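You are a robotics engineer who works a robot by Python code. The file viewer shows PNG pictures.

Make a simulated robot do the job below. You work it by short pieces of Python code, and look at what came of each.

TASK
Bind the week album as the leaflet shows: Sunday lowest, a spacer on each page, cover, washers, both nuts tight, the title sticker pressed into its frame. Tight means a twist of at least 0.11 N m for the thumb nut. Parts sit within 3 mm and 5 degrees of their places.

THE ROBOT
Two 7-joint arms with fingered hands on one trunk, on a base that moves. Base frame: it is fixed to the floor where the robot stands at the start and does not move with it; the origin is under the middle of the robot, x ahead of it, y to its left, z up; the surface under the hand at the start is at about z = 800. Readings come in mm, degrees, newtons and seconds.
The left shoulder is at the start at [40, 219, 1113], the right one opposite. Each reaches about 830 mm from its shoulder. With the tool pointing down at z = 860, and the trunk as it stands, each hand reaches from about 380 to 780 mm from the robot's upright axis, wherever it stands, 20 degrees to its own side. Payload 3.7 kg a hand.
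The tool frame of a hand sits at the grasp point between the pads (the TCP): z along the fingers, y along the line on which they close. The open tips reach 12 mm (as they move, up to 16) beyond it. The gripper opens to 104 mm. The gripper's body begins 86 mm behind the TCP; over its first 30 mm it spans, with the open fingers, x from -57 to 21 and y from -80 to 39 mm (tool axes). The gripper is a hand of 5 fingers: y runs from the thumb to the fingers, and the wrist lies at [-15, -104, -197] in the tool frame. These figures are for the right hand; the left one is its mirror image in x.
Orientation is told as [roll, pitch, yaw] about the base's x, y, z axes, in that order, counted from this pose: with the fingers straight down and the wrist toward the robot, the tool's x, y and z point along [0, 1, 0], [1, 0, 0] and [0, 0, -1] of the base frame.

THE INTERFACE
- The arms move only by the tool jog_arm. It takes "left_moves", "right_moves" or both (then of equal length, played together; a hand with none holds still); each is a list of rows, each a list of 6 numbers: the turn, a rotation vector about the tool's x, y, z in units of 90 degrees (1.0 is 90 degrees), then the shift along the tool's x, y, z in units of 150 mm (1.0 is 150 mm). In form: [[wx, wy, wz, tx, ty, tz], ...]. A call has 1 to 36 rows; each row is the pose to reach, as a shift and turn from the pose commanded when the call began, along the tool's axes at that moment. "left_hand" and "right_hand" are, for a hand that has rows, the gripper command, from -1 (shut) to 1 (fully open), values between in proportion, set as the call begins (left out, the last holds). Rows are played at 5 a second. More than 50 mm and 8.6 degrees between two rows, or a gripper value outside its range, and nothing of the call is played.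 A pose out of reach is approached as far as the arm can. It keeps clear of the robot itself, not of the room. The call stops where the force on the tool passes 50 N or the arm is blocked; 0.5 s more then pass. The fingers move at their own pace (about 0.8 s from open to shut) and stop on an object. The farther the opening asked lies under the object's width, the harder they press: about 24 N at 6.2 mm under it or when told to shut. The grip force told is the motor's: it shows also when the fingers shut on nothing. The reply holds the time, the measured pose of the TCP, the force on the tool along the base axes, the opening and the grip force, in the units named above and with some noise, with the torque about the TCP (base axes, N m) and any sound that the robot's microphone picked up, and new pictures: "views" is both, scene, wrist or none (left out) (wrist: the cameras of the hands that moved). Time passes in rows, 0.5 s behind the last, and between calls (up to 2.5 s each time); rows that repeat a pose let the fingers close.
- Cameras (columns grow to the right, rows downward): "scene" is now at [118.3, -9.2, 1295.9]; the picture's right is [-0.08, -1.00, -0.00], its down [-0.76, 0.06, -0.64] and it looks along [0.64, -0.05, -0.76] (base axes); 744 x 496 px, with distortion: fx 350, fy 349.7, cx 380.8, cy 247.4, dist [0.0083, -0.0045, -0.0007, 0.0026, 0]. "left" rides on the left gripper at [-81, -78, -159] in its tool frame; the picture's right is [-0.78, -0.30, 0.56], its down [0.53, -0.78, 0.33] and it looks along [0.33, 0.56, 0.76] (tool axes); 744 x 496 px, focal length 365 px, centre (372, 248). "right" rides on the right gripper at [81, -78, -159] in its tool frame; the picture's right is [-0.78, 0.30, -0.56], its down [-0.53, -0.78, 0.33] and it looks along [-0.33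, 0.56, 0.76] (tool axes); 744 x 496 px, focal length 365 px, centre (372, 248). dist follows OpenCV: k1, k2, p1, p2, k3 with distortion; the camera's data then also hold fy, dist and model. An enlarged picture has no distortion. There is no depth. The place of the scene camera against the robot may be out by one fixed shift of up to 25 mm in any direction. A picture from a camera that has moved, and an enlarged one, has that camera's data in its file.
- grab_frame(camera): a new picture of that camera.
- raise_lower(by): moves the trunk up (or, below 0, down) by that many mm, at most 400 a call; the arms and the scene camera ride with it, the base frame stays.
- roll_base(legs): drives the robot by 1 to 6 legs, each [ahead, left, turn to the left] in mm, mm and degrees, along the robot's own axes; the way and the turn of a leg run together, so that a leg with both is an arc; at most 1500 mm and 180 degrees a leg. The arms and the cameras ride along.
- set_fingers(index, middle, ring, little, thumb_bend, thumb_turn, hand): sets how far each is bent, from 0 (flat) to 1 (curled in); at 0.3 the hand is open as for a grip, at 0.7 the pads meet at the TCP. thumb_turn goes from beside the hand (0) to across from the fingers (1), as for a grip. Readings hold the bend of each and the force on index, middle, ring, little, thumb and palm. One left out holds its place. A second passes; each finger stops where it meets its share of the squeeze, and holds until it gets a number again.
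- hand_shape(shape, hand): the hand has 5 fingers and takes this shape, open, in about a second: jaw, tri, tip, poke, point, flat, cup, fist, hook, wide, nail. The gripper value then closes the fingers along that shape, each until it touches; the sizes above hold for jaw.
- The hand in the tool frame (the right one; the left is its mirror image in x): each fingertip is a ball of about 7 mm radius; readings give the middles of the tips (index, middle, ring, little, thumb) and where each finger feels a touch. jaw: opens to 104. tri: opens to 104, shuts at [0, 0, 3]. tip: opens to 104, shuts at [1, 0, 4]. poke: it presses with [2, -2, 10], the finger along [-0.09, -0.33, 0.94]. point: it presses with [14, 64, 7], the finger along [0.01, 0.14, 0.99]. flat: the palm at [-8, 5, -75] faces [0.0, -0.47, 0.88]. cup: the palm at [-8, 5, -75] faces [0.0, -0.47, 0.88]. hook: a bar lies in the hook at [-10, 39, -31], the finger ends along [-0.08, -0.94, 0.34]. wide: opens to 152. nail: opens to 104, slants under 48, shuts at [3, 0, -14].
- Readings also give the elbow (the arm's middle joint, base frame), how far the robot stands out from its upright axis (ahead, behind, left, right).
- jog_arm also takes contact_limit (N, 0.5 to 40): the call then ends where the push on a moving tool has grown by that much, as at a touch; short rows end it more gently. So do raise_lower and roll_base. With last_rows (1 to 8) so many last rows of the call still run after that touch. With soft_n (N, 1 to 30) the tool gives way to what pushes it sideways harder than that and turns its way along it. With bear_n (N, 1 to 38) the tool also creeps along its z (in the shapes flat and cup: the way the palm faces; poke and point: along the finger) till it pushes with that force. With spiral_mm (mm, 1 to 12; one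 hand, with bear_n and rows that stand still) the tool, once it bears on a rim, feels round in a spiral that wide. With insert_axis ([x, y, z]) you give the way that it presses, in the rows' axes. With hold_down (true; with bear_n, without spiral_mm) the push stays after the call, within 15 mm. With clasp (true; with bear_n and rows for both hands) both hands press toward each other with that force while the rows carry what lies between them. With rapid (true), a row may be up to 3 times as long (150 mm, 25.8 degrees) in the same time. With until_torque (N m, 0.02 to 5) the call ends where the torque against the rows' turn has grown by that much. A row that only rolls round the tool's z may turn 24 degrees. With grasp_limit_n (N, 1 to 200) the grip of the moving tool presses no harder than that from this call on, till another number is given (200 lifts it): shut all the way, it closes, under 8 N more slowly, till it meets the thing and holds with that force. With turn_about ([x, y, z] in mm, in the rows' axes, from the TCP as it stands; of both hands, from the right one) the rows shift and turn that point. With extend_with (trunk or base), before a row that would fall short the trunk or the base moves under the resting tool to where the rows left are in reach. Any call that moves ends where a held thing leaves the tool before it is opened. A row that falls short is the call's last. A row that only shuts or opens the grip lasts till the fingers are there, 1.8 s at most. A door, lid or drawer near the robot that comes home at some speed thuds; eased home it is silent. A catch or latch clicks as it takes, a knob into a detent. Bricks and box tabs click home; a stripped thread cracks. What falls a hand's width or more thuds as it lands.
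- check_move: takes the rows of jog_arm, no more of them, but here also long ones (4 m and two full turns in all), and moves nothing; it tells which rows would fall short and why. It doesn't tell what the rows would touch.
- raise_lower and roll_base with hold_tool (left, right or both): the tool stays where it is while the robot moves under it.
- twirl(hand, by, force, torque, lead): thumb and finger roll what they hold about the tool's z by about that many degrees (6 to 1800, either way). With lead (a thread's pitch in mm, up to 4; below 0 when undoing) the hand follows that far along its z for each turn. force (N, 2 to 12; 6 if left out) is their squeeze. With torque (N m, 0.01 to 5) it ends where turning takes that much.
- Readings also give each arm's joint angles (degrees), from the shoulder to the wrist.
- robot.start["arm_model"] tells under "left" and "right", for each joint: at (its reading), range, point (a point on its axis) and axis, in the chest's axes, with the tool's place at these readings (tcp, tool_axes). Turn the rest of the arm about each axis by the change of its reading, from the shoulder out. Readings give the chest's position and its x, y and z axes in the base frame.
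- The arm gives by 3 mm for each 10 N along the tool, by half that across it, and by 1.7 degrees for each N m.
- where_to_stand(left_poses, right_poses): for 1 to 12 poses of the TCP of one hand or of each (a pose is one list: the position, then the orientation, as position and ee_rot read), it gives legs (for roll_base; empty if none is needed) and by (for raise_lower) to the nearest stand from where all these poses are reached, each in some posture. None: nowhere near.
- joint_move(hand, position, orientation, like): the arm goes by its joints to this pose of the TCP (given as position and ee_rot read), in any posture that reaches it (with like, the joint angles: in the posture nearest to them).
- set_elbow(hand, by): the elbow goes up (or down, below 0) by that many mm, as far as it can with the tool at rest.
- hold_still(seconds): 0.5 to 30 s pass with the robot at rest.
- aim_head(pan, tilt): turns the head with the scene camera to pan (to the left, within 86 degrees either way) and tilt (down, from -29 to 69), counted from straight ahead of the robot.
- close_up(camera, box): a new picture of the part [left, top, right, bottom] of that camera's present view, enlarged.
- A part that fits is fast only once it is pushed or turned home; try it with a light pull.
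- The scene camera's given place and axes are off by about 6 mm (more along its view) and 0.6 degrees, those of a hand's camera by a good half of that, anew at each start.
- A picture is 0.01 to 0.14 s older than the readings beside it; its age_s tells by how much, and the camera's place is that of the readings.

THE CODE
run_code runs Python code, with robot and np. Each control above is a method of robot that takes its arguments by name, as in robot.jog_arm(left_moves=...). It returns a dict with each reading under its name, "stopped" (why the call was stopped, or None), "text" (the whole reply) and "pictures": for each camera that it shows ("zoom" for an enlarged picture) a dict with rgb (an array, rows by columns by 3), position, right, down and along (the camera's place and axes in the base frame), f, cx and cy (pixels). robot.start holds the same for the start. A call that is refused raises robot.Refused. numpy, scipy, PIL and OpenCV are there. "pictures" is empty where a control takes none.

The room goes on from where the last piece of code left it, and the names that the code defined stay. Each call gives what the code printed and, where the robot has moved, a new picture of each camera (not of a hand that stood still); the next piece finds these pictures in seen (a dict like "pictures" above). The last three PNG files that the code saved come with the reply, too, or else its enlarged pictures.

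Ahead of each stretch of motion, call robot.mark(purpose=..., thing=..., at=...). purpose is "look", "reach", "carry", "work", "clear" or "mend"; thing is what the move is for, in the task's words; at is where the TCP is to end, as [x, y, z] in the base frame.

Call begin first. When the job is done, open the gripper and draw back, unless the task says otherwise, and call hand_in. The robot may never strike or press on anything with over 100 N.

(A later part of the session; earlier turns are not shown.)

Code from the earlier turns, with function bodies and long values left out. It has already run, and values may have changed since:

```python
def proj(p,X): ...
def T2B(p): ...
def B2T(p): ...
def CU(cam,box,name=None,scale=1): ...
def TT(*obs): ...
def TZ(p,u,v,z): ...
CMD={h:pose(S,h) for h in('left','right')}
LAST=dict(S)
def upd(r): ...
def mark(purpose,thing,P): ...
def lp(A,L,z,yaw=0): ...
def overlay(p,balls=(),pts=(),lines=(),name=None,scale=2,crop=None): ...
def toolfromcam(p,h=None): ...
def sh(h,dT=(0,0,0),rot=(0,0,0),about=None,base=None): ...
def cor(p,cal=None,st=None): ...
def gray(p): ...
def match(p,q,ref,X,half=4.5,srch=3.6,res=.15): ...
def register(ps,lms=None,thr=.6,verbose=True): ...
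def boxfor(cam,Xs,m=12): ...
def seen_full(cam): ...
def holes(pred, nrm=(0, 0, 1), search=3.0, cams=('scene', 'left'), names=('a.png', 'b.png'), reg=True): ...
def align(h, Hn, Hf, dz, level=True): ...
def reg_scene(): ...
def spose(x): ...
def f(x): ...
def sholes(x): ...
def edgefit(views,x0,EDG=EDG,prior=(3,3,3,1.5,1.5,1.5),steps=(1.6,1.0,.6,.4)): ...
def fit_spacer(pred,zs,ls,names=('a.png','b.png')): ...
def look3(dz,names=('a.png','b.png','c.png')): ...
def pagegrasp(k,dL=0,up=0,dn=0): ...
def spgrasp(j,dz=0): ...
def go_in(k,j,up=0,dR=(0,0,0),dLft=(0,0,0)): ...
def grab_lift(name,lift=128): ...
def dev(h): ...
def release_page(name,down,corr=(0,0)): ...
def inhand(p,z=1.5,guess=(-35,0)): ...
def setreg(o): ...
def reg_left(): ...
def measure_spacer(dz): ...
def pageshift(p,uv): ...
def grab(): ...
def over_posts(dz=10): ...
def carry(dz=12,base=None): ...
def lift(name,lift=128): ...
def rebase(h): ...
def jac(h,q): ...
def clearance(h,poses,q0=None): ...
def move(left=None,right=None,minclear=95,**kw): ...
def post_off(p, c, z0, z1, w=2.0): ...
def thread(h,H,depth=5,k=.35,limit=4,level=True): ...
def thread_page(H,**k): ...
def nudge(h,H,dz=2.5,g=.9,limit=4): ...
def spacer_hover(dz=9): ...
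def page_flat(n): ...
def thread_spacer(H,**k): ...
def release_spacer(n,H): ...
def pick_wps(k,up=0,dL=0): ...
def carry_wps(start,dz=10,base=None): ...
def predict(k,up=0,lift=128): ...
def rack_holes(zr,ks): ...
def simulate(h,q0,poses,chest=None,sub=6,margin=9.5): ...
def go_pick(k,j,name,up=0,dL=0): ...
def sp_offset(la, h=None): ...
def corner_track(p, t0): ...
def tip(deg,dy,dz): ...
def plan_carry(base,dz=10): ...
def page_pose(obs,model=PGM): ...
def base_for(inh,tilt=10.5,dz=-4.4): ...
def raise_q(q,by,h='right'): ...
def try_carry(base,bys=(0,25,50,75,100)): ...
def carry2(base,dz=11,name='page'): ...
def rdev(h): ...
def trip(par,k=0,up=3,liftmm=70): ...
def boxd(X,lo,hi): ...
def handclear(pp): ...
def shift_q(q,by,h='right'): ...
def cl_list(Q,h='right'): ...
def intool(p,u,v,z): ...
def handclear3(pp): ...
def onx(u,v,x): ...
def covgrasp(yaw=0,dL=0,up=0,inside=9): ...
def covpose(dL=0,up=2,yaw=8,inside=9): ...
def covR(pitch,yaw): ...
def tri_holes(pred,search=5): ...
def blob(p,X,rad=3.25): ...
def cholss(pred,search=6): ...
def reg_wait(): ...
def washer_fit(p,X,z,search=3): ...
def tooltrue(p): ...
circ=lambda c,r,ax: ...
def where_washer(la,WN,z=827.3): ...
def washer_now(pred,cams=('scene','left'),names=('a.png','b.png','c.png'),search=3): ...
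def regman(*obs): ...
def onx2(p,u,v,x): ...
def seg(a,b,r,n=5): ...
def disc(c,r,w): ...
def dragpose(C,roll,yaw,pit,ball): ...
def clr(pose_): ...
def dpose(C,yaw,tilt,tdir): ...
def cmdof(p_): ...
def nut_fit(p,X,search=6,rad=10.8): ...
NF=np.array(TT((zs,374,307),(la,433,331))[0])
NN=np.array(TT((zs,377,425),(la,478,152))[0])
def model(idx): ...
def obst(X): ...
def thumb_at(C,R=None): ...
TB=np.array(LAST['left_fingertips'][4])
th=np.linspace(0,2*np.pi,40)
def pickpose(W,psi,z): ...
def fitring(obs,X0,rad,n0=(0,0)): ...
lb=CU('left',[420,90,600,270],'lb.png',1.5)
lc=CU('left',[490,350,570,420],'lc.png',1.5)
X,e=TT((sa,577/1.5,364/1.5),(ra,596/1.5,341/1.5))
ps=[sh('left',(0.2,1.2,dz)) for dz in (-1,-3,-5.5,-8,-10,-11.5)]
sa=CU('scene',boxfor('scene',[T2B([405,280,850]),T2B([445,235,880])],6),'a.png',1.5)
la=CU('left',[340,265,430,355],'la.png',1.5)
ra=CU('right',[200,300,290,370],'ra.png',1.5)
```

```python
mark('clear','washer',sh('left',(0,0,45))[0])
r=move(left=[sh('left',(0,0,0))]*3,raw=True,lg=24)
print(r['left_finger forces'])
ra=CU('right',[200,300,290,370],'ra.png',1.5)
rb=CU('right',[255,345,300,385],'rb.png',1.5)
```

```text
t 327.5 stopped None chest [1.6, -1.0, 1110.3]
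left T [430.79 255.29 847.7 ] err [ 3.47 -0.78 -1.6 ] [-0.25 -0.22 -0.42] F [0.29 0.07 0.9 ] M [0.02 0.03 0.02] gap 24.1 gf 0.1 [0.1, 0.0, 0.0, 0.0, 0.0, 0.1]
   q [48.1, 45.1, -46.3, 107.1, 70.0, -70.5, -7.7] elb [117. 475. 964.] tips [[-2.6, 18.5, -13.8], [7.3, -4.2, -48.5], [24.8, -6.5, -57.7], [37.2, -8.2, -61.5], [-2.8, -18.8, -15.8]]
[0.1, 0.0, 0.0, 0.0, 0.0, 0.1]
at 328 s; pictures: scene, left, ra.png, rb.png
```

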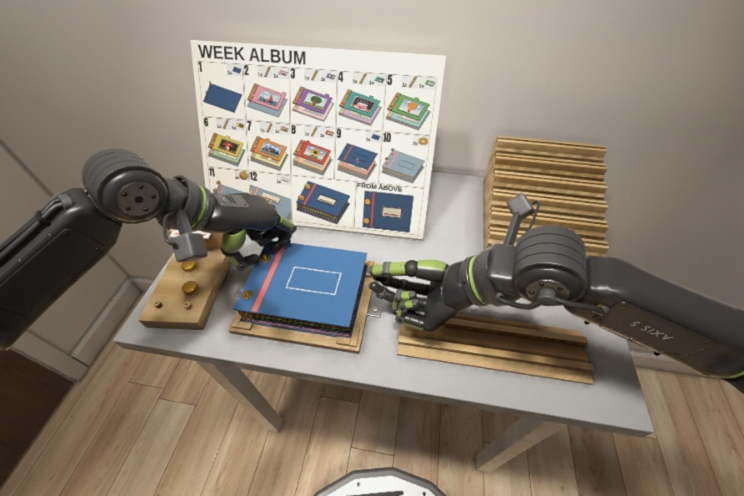

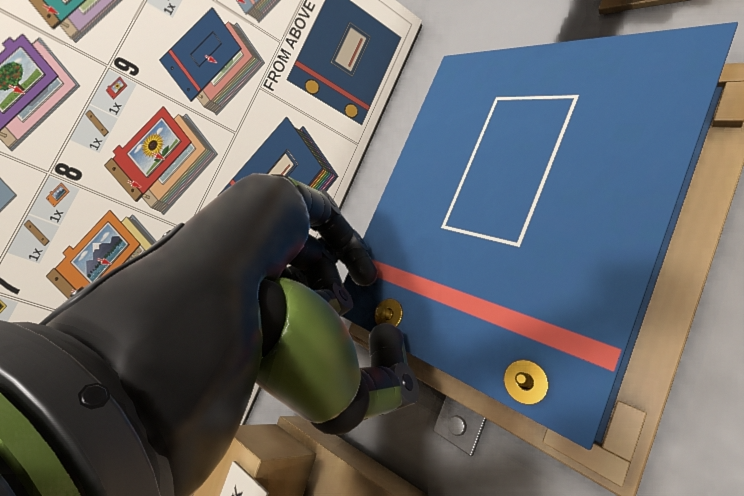

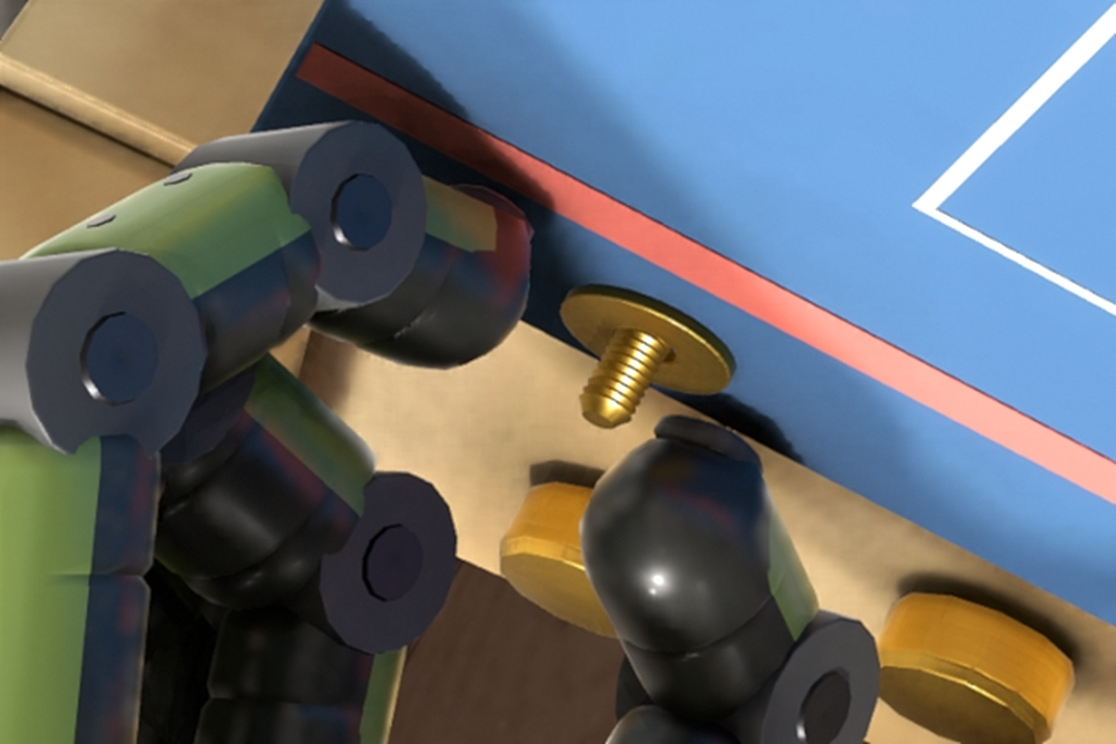

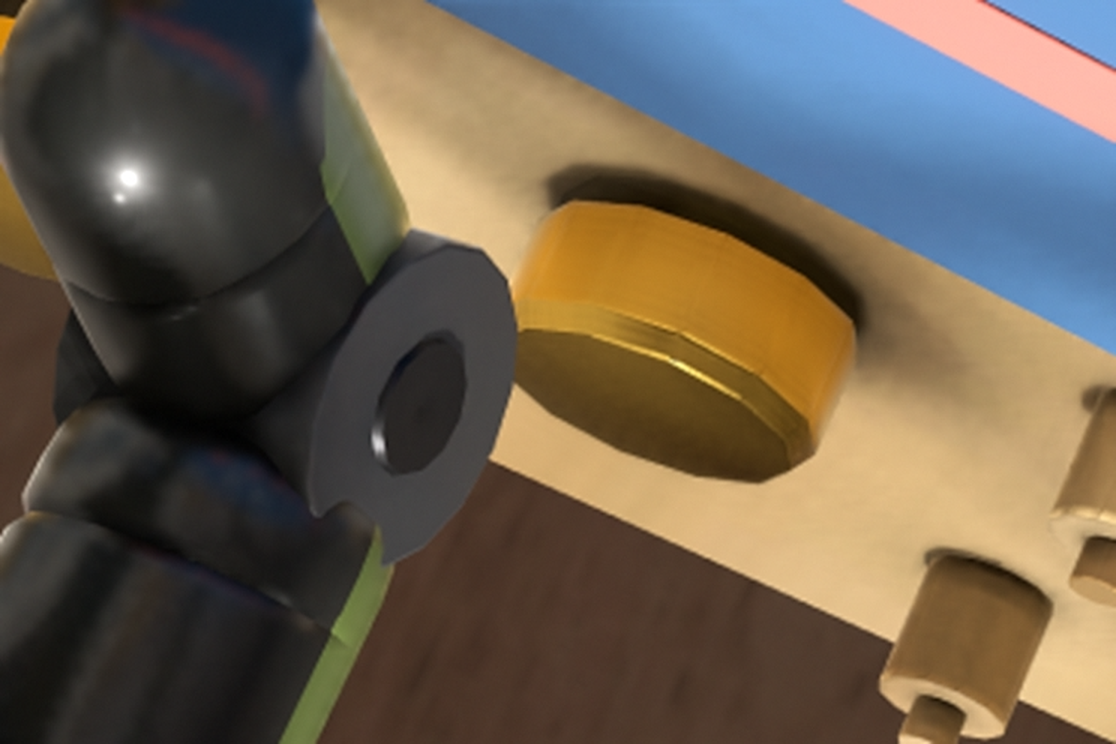

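```python
def model2(g,shape='tip'):
    h=g/2+7
    z0=3 if shape=='tip' else -14
    idx=np.array([-2,h,z0+1.]);d=idx-[-6,38+h*.3,-80];d/=np.linalg.norm(d)
    if shape=='tip':
        dip=idx+[-1,8,-20];pip=idx+[-2,14,-45]
        th0=np.array([0,-h,z0]);ip=th0+[0,-13,-16];mcp=np.array([0,-41-h*.45,-47])
    else:
        dip=idx+[-1,15,-13];pip=idx+[-2,25,-38]
        th0=np.array([-2,-h,z0]);ip=th0+[0,-19,-7];mcp=np.array([0,-41-h*.45,-50])
    M=seg(idx,dip,7.5)+disc(tuple(dip),8,8)+seg(dip,pip,9)+seg(pip,(-6,30,-85),10,7)+seg(th0,ip,8)+seg(ip,mcp,9)+seg(mcp,(0,-50,-85),15)+disc(tuple(ip),9,9)\
     +disc((11,5,-33),8,8)+disc((12,32,-33),10,9)+seg((11,5,-33),(12,32,-33),8)+disc((29,-3,-40),8,8)+disc((30,19,-34),10,9)+disc((44,12,-45),10,9)+disc((38,-7,-47),8,8)\
     +seg((12,32,-33),(14,30,-85),9)+seg((44,12,-45),(48,22,-85),9)+[(np.array([x,y,-95.]),10) for x in(-12,48) for y in(-70,30)]+[(TB,0)]
    return np.array([m[0] for m in M]),np.array([m[1] for m in M],float)
def clr2(pose_,mod,skip=None):
    X=B2T(pose_[0]+mod[0]@pose_[1].T);o=obst(X)
    nut=lambda c,r,z:np.hypot(np.maximum(np.linalg.norm(X[:,:2]-c,axis=1)-r,0),np.maximum(X[:,2]-z,0))
    o.pop('nut');o['NN']=nut(NN[:2],12.3,837);o['NF']=nut(NF[:2],12.3,837)
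    return {k:round(float((v-mod[1]).min()),1) for k,v in o.items()}
print(TB)
m=model2(36)
for nm,N in(('near',NN),('far',NF)):
    for psi in (-60,-45,-30,-15,0,20,35,50,65,80,120,150,165,180,195):
        print(nm,psi,clr2(lp(N[0],N[1],837,psi),m))
```

```text
[-0.8 -1.6  1.5]
near -60 {'block': 24.1, 'sticker': 11.3, 'peg': -7.0, 'top': -0.8, 'NN': 0.0, 'NF': -2.2}
near -45 {'block': 30.5, 'sticker': 17.4, 'peg': -1.4, 'top': -0.8, 'NN': 0.0, 'NF': -0.0}
near -30 {'block': 39.8, 'sticker': 26.5, 'peg': 5.6, 'top': -0.8, 'NN': 0.0, 'NF': 5.7}
near -15 {'block': 37.1, 'sticker': 24.6, 'peg': 12.3, 'top': -0.8, 'NN': 0.0, 'NF': 13.5}
near 0 {'block': 32.3, 'sticker': 18.9, 'peg': 18.7, 'top': -0.8, 'NN': 0.0, 'NF': 20.6}
near 20 {'block': 28.9, 'sticker': 15.5, 'peg': 9.1, 'top': -0.8, 'NN': 0.0, 'NF': 27.5}
near 35 {'block': 29.3, 'sticker': 16.1, 'peg': 4.3, 'top': -0.8, 'NN': 0.0, 'NF': 24.4}
near 50 {'block': 32.9, 'sticker': 19.6, 'peg': 4.5, 'top': -0.8, 'NN': 0.0, 'NF': 24.0}
near 65 {'block': 37.3, 'sticker': 24.0, 'peg': 5.8, 'top': -0.8, 'NN': 0.0, 'NF': 20.0}
near 80 {'block': 37.6, 'sticker': 24.4, 'peg': 2.4, 'top': -0.8, 'NN': 0.0, 'NF': 13.1}
near 120 {'block': 37.1, 'sticker': 23.7, 'peg': -6.8, 'top': -0.8, 'NN': 0.0, 'NF': -0.0}
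near 150 {'block': 47.9, 'sticker': 34.5, 'peg': 7.3, 'top': -0.8, 'NN': 0.0, 'NF': 5.6}
near 165 {'block': 56.2, 'sticker': 42.7, 'peg': 13.8, 'top': -0.8, 'NN': 0.0, 'NF': 12.0}
near 180 {'block': 65.7, 'sticker': 52.3, 'peg': 20.0, 'top': -0.8, 'NN': 0.0, 'NF': 19.0}
near 195 {'block': 67.0, 'sticker': 57.7, 'peg': 18.3, 'top': -0.8, 'NN': 0.0, 'NF': 25.6}
far -60 {'block': -9.0, 'sticker': -9.0, 'peg': 33.9, 'top': -0.8, 'NN': -0.0, 'NF': 0.0}
far -45 {'block': -4.1, 'sticker': -9.0, 'peg': 34.6, 'top': -0.8, 'NN': 1.0, 'NF': 0.0}
far -30 {'block': 4.4, 'sticker': -3.0, 'peg': 39.0, 'top': -0.8, 'NN': 5.6, 'NF': 0.0}
far -15 {'block': 4.5, 'sticker': -2.0, 'peg': 46.8, 'top': -0.8, 'NN': 12.0, 'NF': 0.0}
far 0 {'block': 2.8, 'sticker': -2.0, 'peg': 55.5, 'top': -0.8, 'NN': 19.0, 'NF': 0.0}
far 20 {'block': -2.0, 'sticker': -2.0, 'peg': 53.2, 'top': -0.8, 'NN': 27.7, 'NF': 0.0}
far 35 {'block': -2.0, 'sticker': -7.8, 'peg': 42.7, 'top': -0.8, 'NN': 30.3, 'NF': 0.0}
far 50 {'block': -2.0, 'sticker': -9.0, 'peg': 33.1, 'top': -0.8, 'NN': 24.0, 'NF': 0.0}
far 65 {'block': -2.0, 'sticker': -9.0, 'peg': 27.2, 'top': -0.8, 'NN': 17.5, 'NF': 0.0}
far 80 {'block': -2.4, 'sticker': -9.0, 'peg': 26.9, 'top': -0.8, 'NN': 9.8, 'NF': 0.0}
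far 120 {'block': -3.2, 'sticker': -7.5, 'peg': 28.2, 'top': -0.8, 'NN': -2.2, 'NF': 0.0}
far 150 {'block': 6.5, 'sticker': -6.5, 'peg': 36.7, 'top': -0.8, 'NN': 5.7, 'NF': 0.0}
far 165 {'block': 14.4, 'sticker': 1.5, 'peg': 42.6, 'top': -0.8, 'NN': 13.5, 'NF': 0.0}
far 180 {'block': 23.6, 'sticker': 11.2, 'peg': 39.1, 'top': -0.8, 'NN': 20.6, 'NF': 0.0}
far 195 {'block': 22.6, 'sticker': 13.6, 'peg': 37.1, 'top': -0.8, 'NN': 27.0, 'NF': 0.0}
at 328 s; pictures: none, as the robot has not moved
```

```python
wps=[sh('left',(0,0,24)),lp(395,310,890,30),lp(363,360,884,10)]
mark('reach','thumb nut',lp(NN[0],NN[1],837,10)[0])
r=move(left=wps)
r=upd(robot.hand_shape(shape='tip',hand='left'))
print(r['left_fingertips'],r['left_finger_gap'])
ps=[lp(363,360,z,10) for z in (884,883,879,872,865,860)]
r=move(left=ps,raw=True,lg=36,grasp_limit_n=30)
print(dev('left'))
la=CU('left',[300,220,480,380],'la.png',1.5)
p=reg_scene()
sa=CU('scene',boxfor('scene',[T2B([340,400,826]),T2B([400,330,870])],8),'a.png',1.5)
```

```text
t 330.1 stopped None chest [1.5, -0.5, 1110.3]
left T [366.75 360.11 882.  ] err [ 3.75  0.11 -2.  ] [-0.33  0.15 -0.2 ] F [-0.29  0.34  0.1 ] M [ 0.02 -0.   -0.05] gap 23.9 gf 0.1 [0.0, 0.0, 0.0, 0.0, 0.0, 0.0]
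   q [50.6, 54.4, -38.9, 93.1, 102.6, -91.5, -62.7] elb [  84.  503. 1004.] tips [[-2.6, 18.5, -13.8], [7.3, -4.2, -48.5], [24.8, -7.5, -55.0], [37.2, -8.2, -61.5], [-2.8, -20.4, -14.1]]
[[-0.1, 57.6, 2.0], [7.3, -4.2, -48.5], [24.8, -7.5, -55.0], [37.2, -8.2, -61.5], [-0.2, -58.0, 1.9]] 92.2
t 333.8 stopped None chest [1.5, -0.5, 1110.3]
left T [366.77 359.6  856.3 ] err [ 3.77 -0.4  -3.7 ] [-0.23  0.16 -0.1 ] F [-0.65  0.15 -0.6 ] M [-0.01 -0.01  0.01] gap 34.5 gf 0.1 [0.0, 0.1, 0.0, 0.0, 0.0, 0.0]
   q [47.9, 54.1, -39.3, 92.3, 101.2, -89.3, -65.0] elb [ 80. 502. 989.] tips [[0.3, 24.5, 3.5], [9.2, -4.1, -47.1], [24.8, -7.5, -55.0], [36.0, -7.6, -61.7], [-0.1, -26.4, 3.4]]
[ 0.27 -1.7  -2.8 ]
scene reg [-0.    0.09 -0.03 -0.01 -0.   -0.  ] {'c1': 0.3, 'c2': 0.2, 'c3': 0.1, 'jNL': 0.1}
at 334 s; pictures: scene, left, la.png, a.png
```

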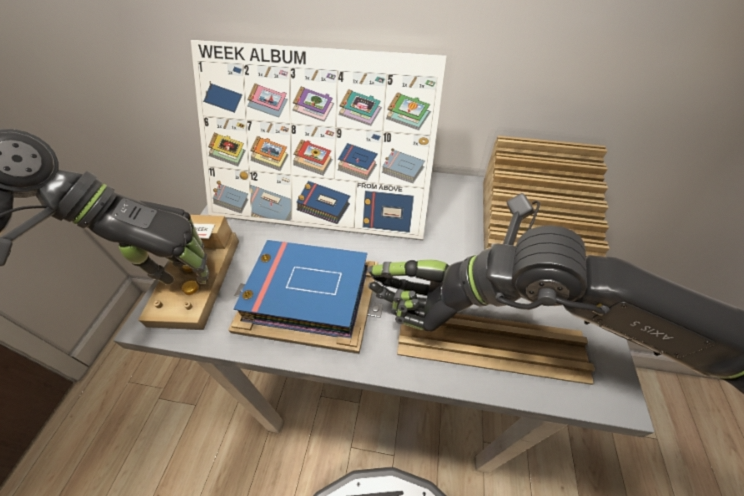

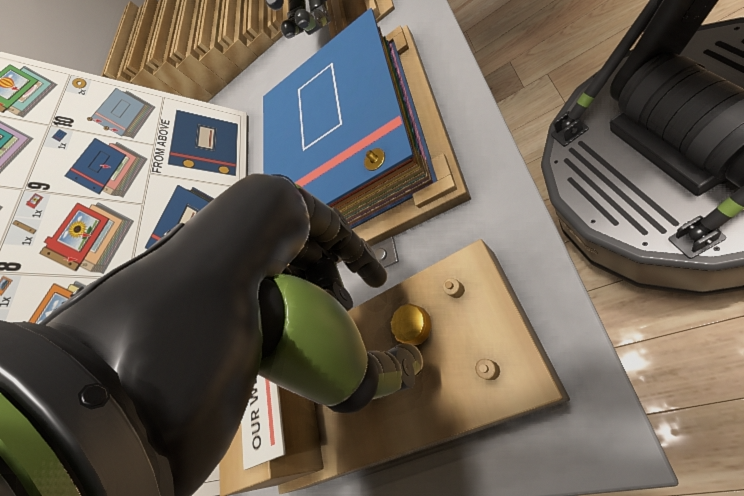

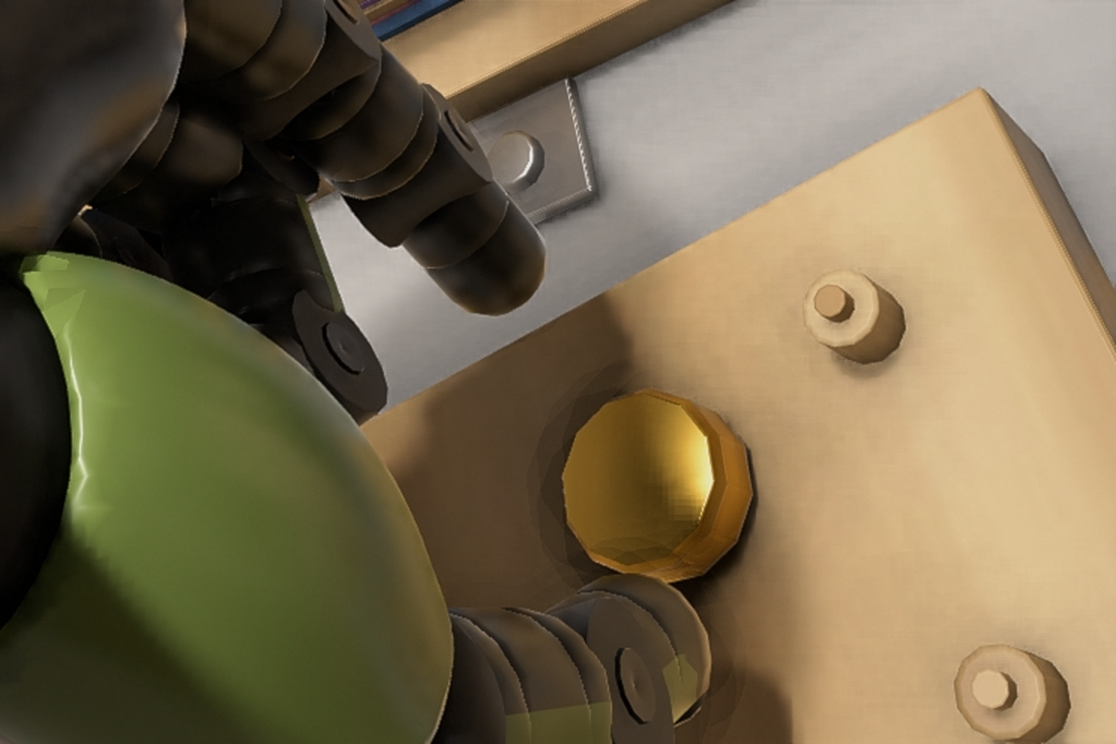

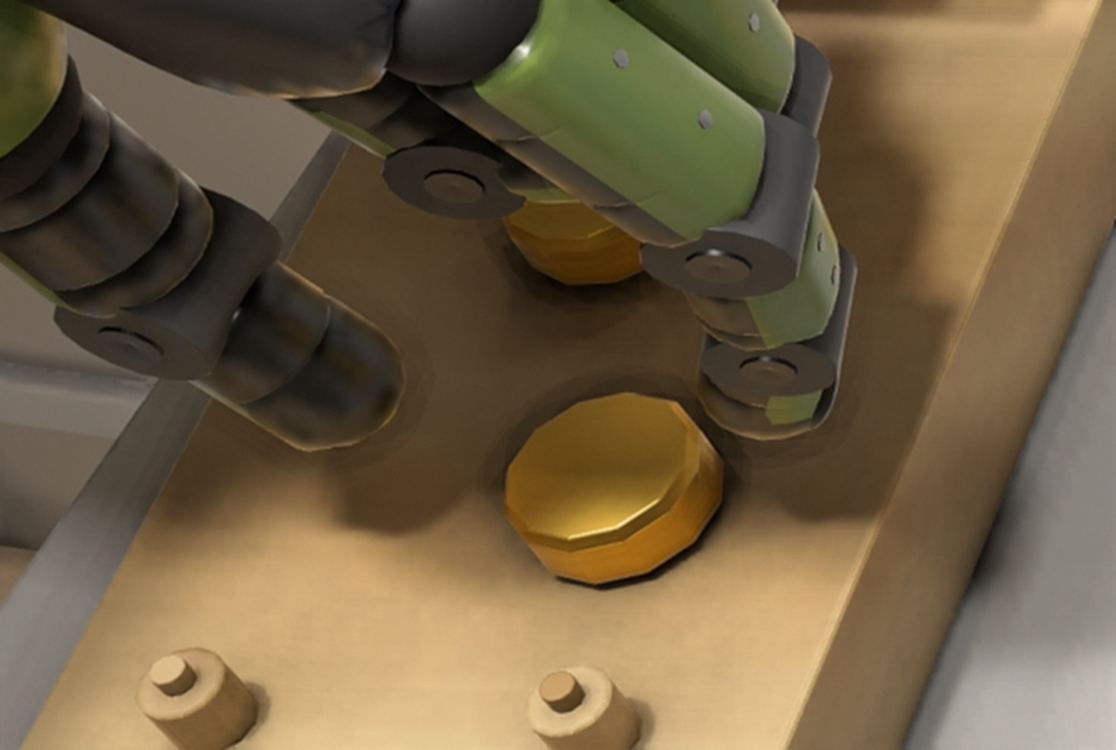

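```python
top_l=np.array([(563,476),(577,432),(611,399),(648,391),(682,403),(706,438),(714,481),(700,528),(668,561),(630,571),(592,557),(569,523)])/1.5
cl=top_l.mean(0)
top_s=np.array([(508,470),(535,428),(578,403),(628,393),(668,401),(689,428),(682,468),(655,507),(613,531),(565,539),(525,527),(507,499)])/1.5
cs_=top_s.mean(0)
X,e=TT((la,*cl),(sa,*cs_));print(X,e)
Pt,Rt=toolfromcam(la);print('tcp',B2T(Pt),'tool',Rt.T@(T2B(X)-Pt))
P=np.array([TZ(la,u,v,X[2]) for u,v in top_l]);print(np.linalg.norm(P[:,:2]-P[:,:2].mean(0),axis=1).round(1),P.mean(0))
print(np.degrees(np.arctan2(*(P[:,:2]-P[:,:2].mean(0)).T[::-1])).round(0)%30)
ft=np.array(LAST['left_fingertips'])
overlay(la,balls=[(Pt+Rt@ft[0],7),(Pt+Rt@ft[4],7)],name='la.png',scale=1.5)
overlay(sa,balls=[(Pt+Rt@ft[0],7),(Pt+Rt@ft[4],7)],name='a.png',scale=1.5)
```

```text
[366.04 363.43 836.82] [0.55 0.55]
tcp [367.22 362.21 856.72] tool [-0.87 -1.47 19.89]
[10.7 10.9 11.  10.9 10.8 10.3 10.4 10.5 10.8 10.9 10.9 10.7] [366.76 363.18 836.82]
[10.  9.  7.  9. 11. 11. 11.  9.  9. 11. 12. 13.]
at 334 s; pictures: la.png, a.png
```

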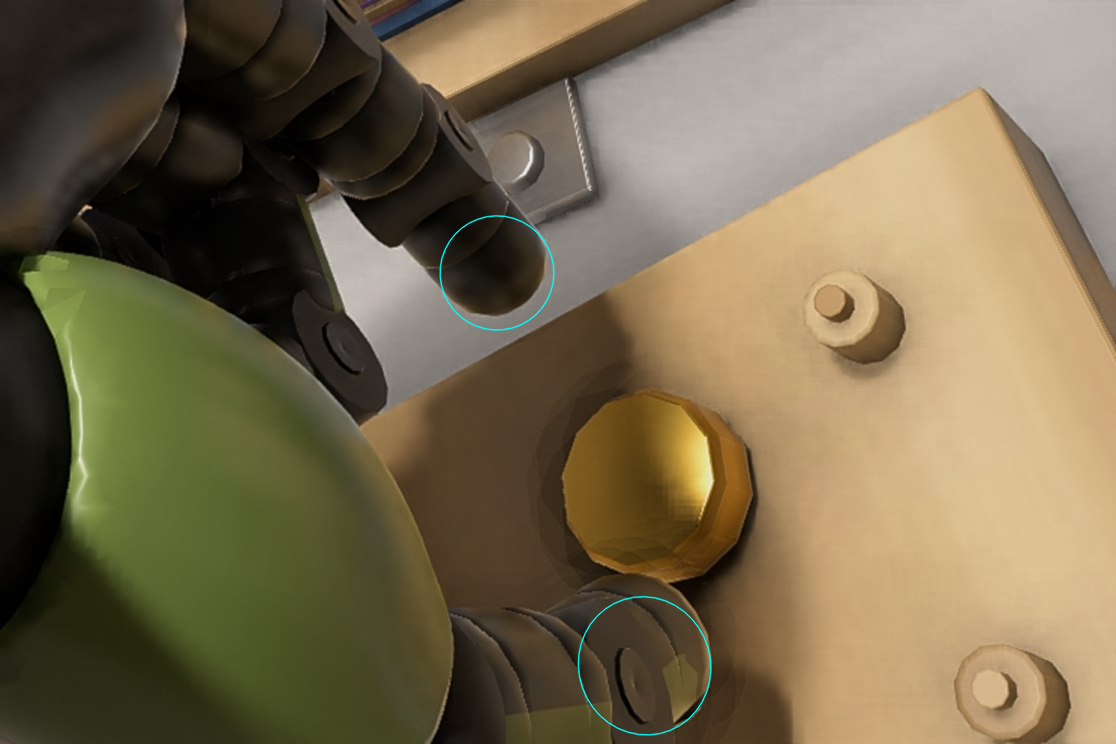

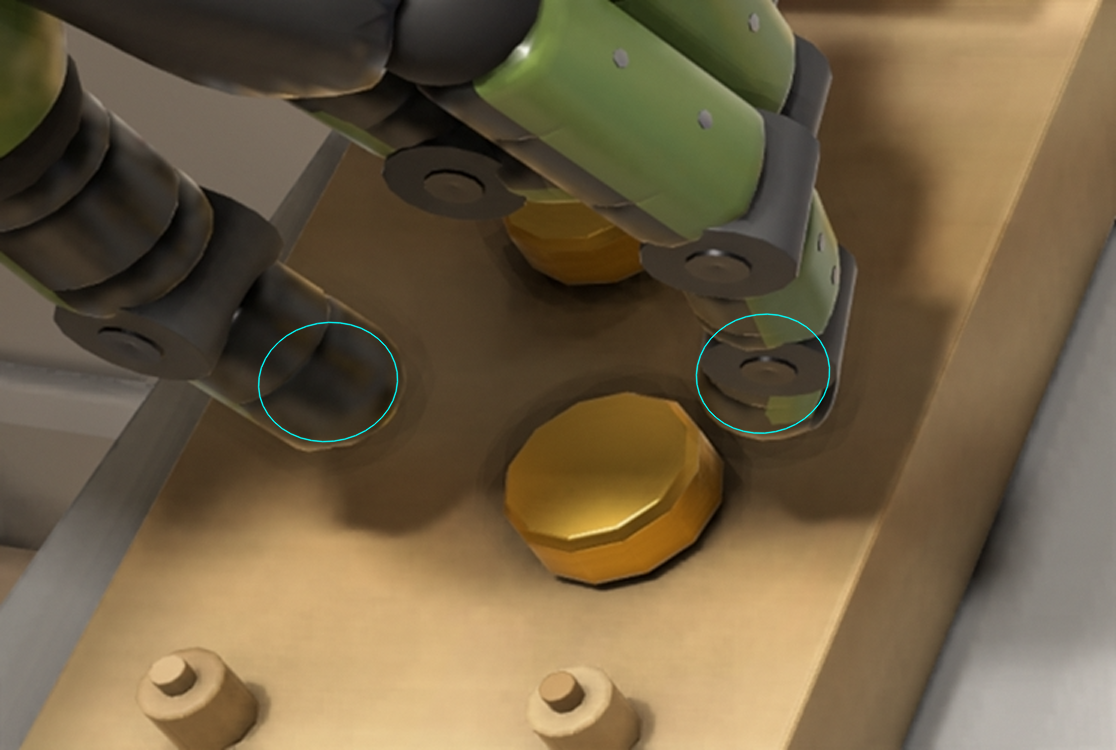

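```python
c=CMD['left'][0]+CMD['left'][1]@np.array([0,-1,0.])
ps=[sh('left',(-0.8*f,0.2*f,dz),rot=(0,0,15*f),about=c) for f,dz in ((.3,-2),(.7,-6),(1,-11),(1,-16),(1,-18.5))]
r=move(left=ps,raw=True,contact_limit=3)
print(dev('left'))
la=CU('left',[330,250,450,380],'la.png',1.5)
p=reg_scene()
sa=CU('scene',boxfor('scene',[T2B([350,390,826]),T2B([385,335,850])],8),'a.png',1.5)
ra=CU('right',[245,335,310,395],'ra.png',1.5)
```

```text
t 335.3 stopped None chest [1.5, 1.2, 1108.0]
left T [366.53 360.98 838.7 ] err [ 4.09  0.7  -2.8 ] [-0.36 -0.17 -0.3 ] F [ 0.27 -0.24  0.9 ] M [ 0.05 -0.01 -0.05] gap 34.5 gf 0.1 [0.0, 0.0, 0.0, 0.0, 0.0, 0.0]
   q [42.7, 59.1, -39.5, 98.5, 98.2, -76.8, -52.7] elb [ 50. 513. 994.] tips [[0.3, 24.5, 3.5], [9.2, -4.1, -47.1], [24.8, -7.5, -55.0], [36.0, -7.6, -61.7], [-0.1, -26.4, 3.4]]
[ 0.59 -0.6  -1.9 ]
scene reg [ 0.02  0.07 -0.02 -0.01  0.   -0.  ] {'c1': 0.4, 'c2': 0.1, 'c3': 0.1, 'jNL': 0.1}
at 335 s; pictures: scene, left, la.png, a.png, ra.png
```

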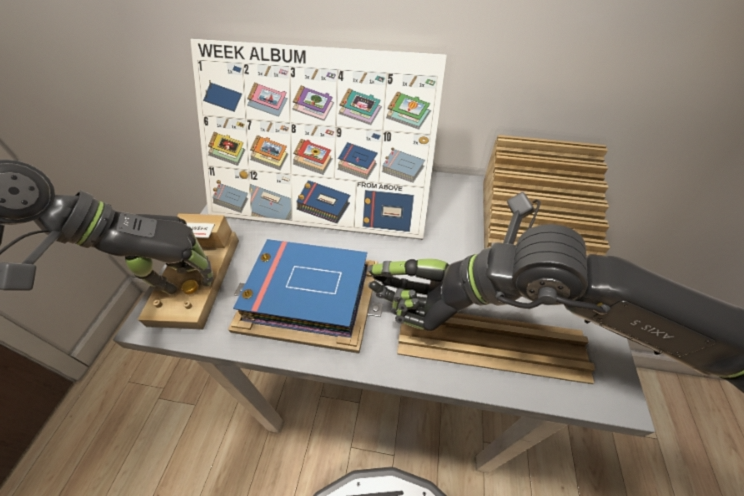

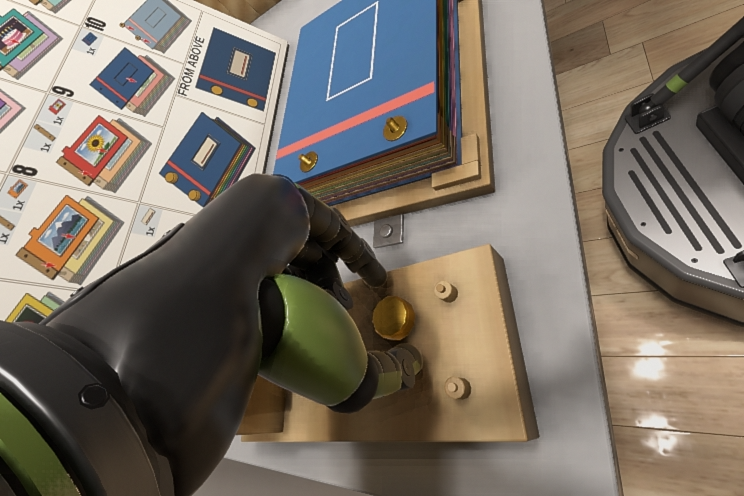

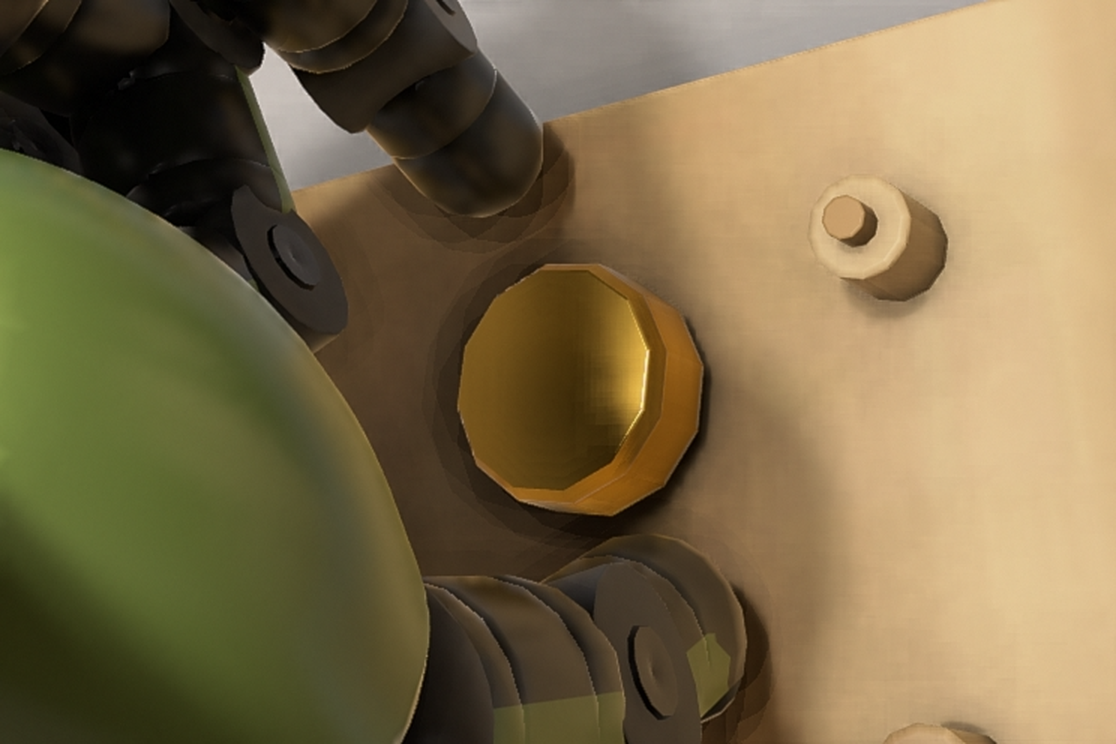

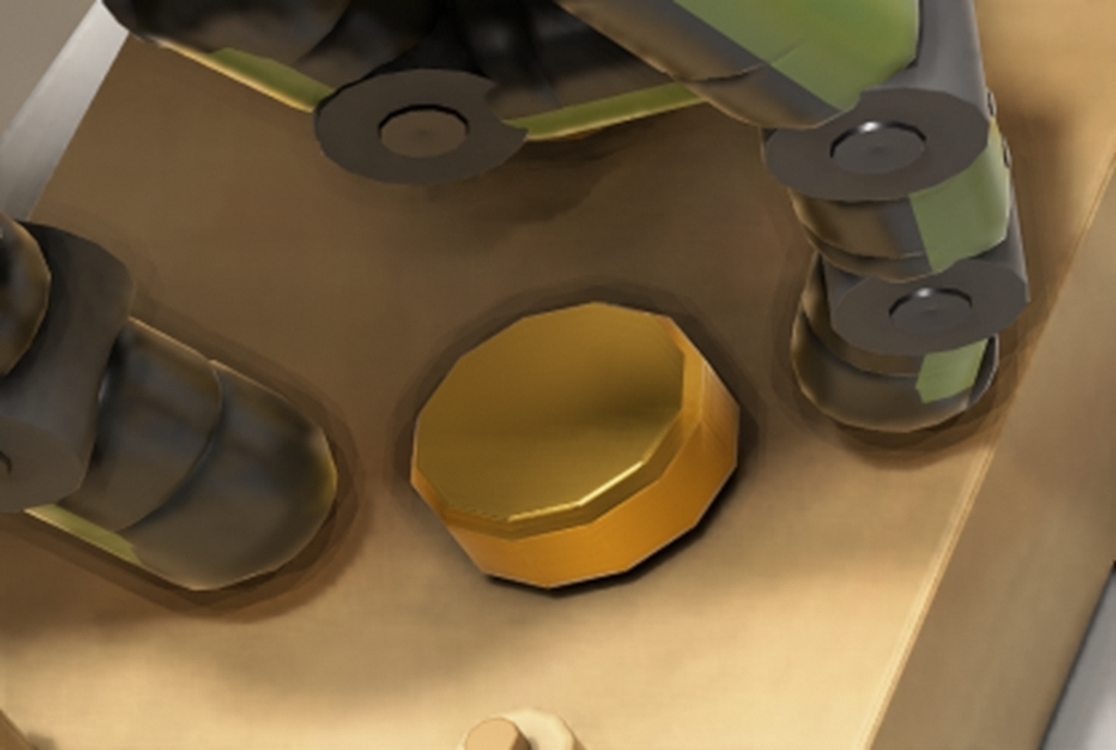

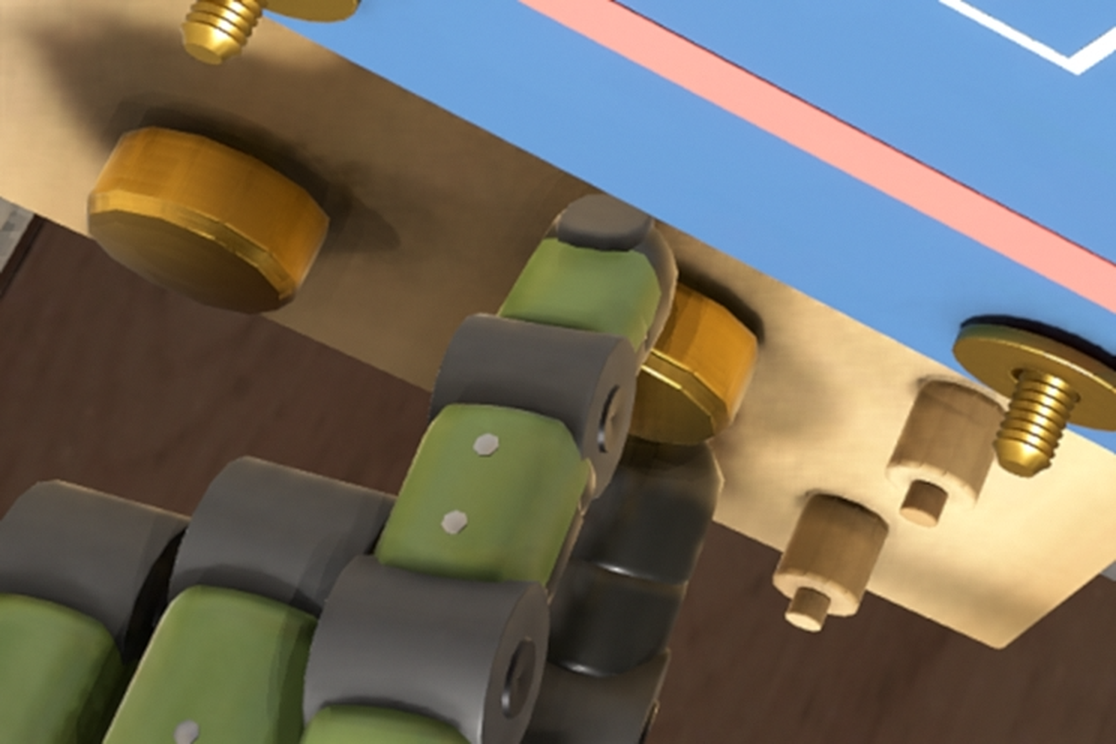

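```python
X,e=TT((la,554/1.5,378/1.5),(sa,548/1.5,412/1.5));print(X,e)
Pt,Rt=toolfromcam(la);print('tcp',B2T(Pt),'tool',Rt.T@(T2B(X)-Pt))
I,e=TT((la,478/1.5,147/1.5),(sa,893/1.5,342/1.5));print('idx',I,e,Rt.T@(T2B(I)-Pt))
Tb,e=TT((la,648/1.5,630/1.5),(sa,228/1.5,487/1.5));print('thumb',Tb,e,Rt.T@(T2B(Tb)-Pt))
print((I+Tb)/2)
```

```text
[364.66 362.62 837.89] [0.13 0.13]
tcp [365.24 362.   838.44] tool [-0.27 -0.81  0.55]
idx [375.49 338.75 837.06] [0.46 0.46] [-0.36 25.4   1.46]
thumb [354.42 384.83 837.3 ] [0. 0.] [ -0.33 -25.27   1.06]
[364.95 361.79 837.18]
at 335 s; pictures: none, as the robot has not moved
```

```python
r=move(left=[sh('left',(0,0.3,-1.5))]*4,raw=True,lg=0,grasp_limit_n=8)
la=CU('left',[330,250,450,380],'la.png',1.5)
sa=CU('scene',boxfor('scene',[T2B([350,390,826]),T2B([385,335,850])],8),'a.png',1.5)
```

```text
t 336.6 stopped None chest [1.6, 1.2, 1108.0]
left T [367.14 360.61 837.7 ] err [ 4.69  0.03 -2.3 ] [-0.36 -0.17 -0.3 ] F [ 0.17  0.14 -0.1 ] M [-0.01 -0.02  0.04] gap 21.4 gf 3.8 [6.5, 0.0, 0.0, 0.1, 6.6, 0.1]
   q [42.6, 59.1, -39.5, 98.4, 98.1, -76.7, -52.9] elb [ 50. 513. 994.] tips [[-1.4, 16.4, 3.5], [8.1, -3.0, -49.9], [25.0, -6.5, -57.8], [36.3, -7.2, -63.7], [-0.1, -16.2, 3.5]]
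  >> left_touch: [[1.6, 12.7, 2.7], -, -, -, [1.0, -11.1, 4.0]]
at 337 s; pictures: scene, left, la.png, a.png
```

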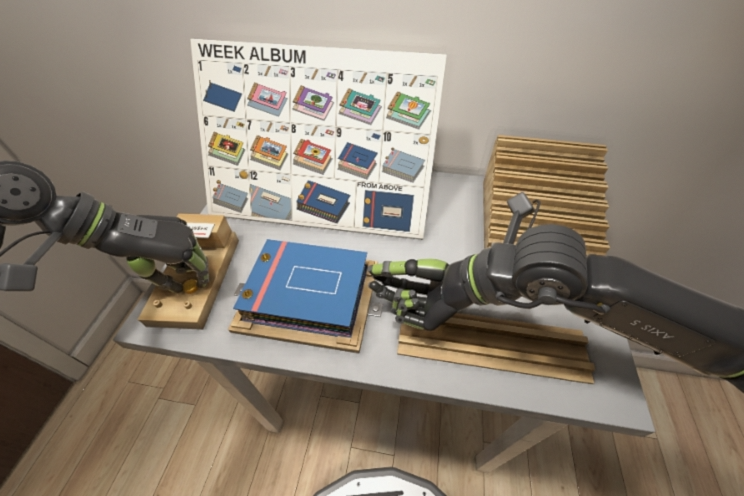

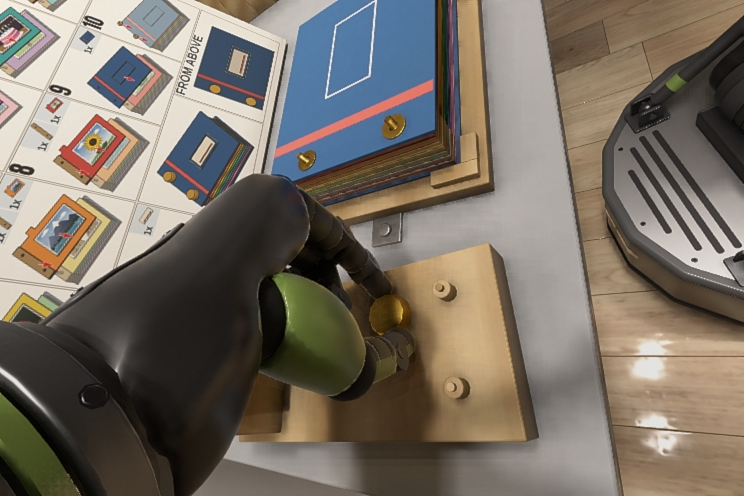

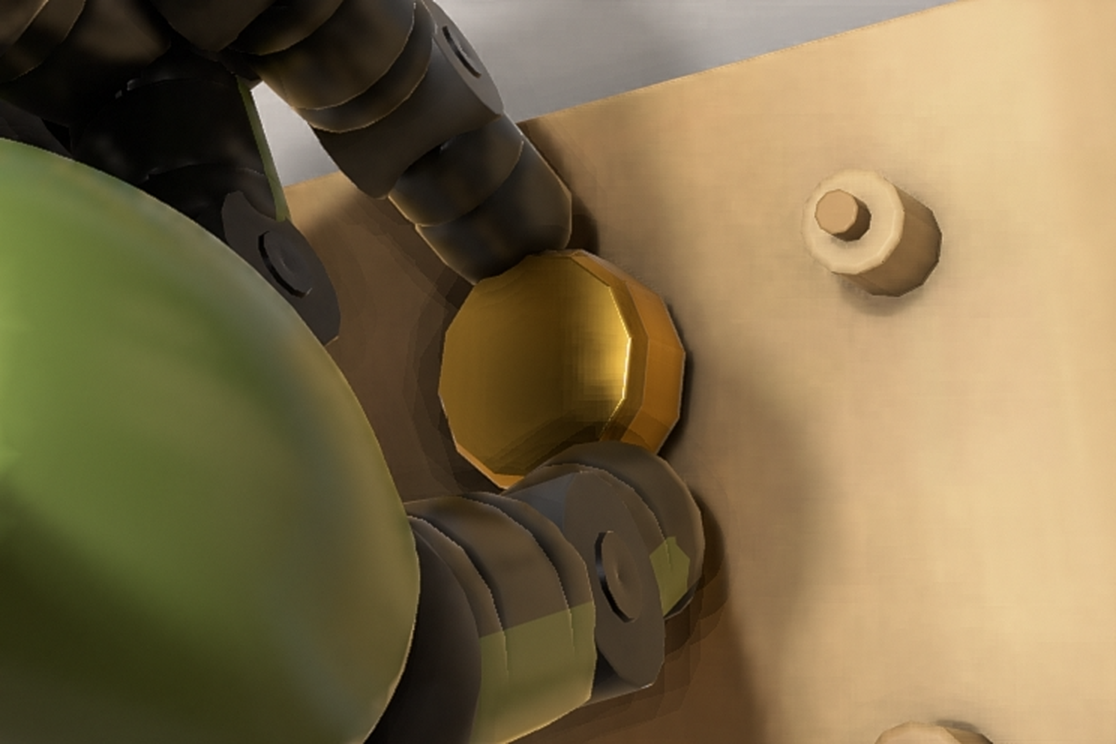

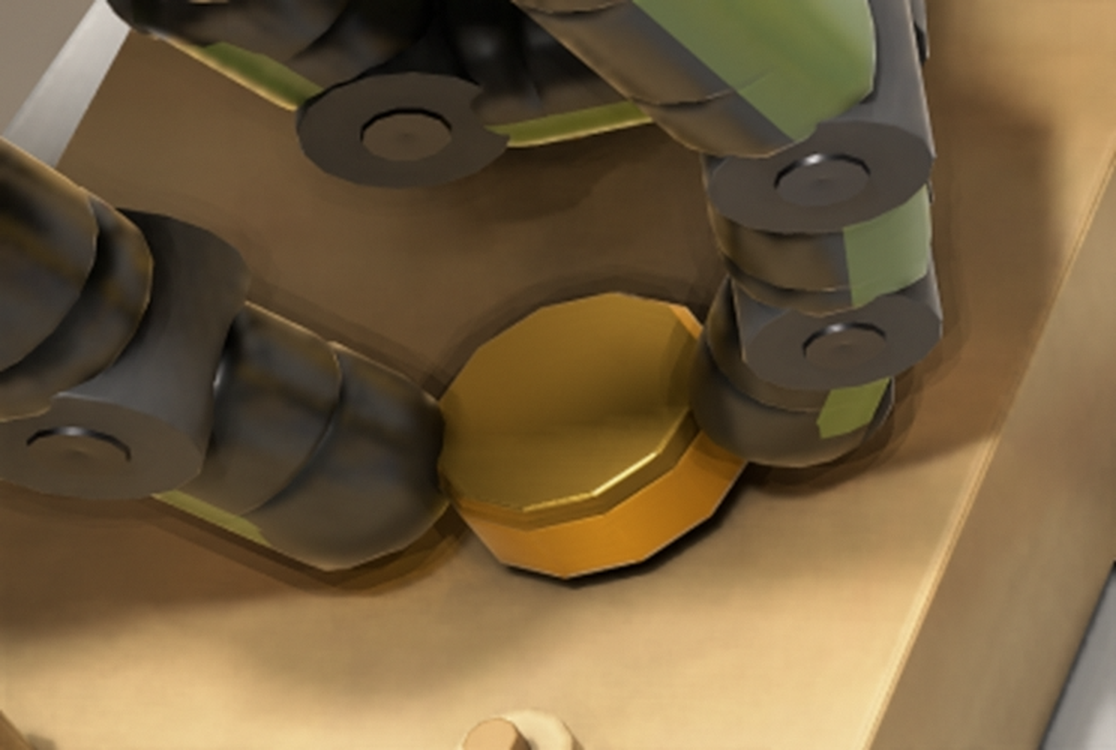

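```python
tg=lp(352.3,256.5,879.5,50)
mark('carry','thumb nut',lp(355.7,257.2,872,50)[0])
wps=[sh('left',(0,0,14)),lp(360,345,878,30),lp(354,280,889,46),tg]
r=move(left=wps,vmax=28)
print(dev('left'))
p=reg_scene()
la=CU('left',[330,250,450,380],'la.png',1.5)
sa=CU('scene',boxfor('scene',[T2B([340,285,850]),T2B([375,230,885])],8),'a.png',1.5)
ra=CU('right',[235,305,345,415],'ra.png',1.5)
```

```text
t 338.4 stopped None chest [1.5, 0.8, 1108.0]
left T [355.85 256.17 877.5 ] err [ 3.55 -0.33 -2.  ] [-0.36  0.04 -0.3 ] F [0.46 0.22 0.4 ] M [ 0.03 -0.    0.01] gap 20.1 gf 3.5 [2.9, 0.0, 0.0, 0.0, 2.8, 0.1]
   q [44.8, 56.8, -42.7, 124.3, 73.9, -71.2, 1.0] elb [ 62. 506. 991.] tips [[-0.4, 15.3, 4.5], [8.2, -3.2, -55.1], [25.2, -5.7, -61.8], [36.3, -6.7, -67.0], [0.0, -17.2, 2.6]]
  >> left_touch: [[1.0, 12.3, 4.2], -, -, -, [0.8, -11.0, 4.9]]
[ 0.05 -1.63 -1.1 ]
scene reg [ 0.04  0.09  0.01 -0.01  0.   -0.  ] {'c1': 0.6, 'c2': 0.2, 'c3': 0.4, 'jNL': 0.3}
at 338 s; pictures: scene, left, la.png, a.png, ra.png
```

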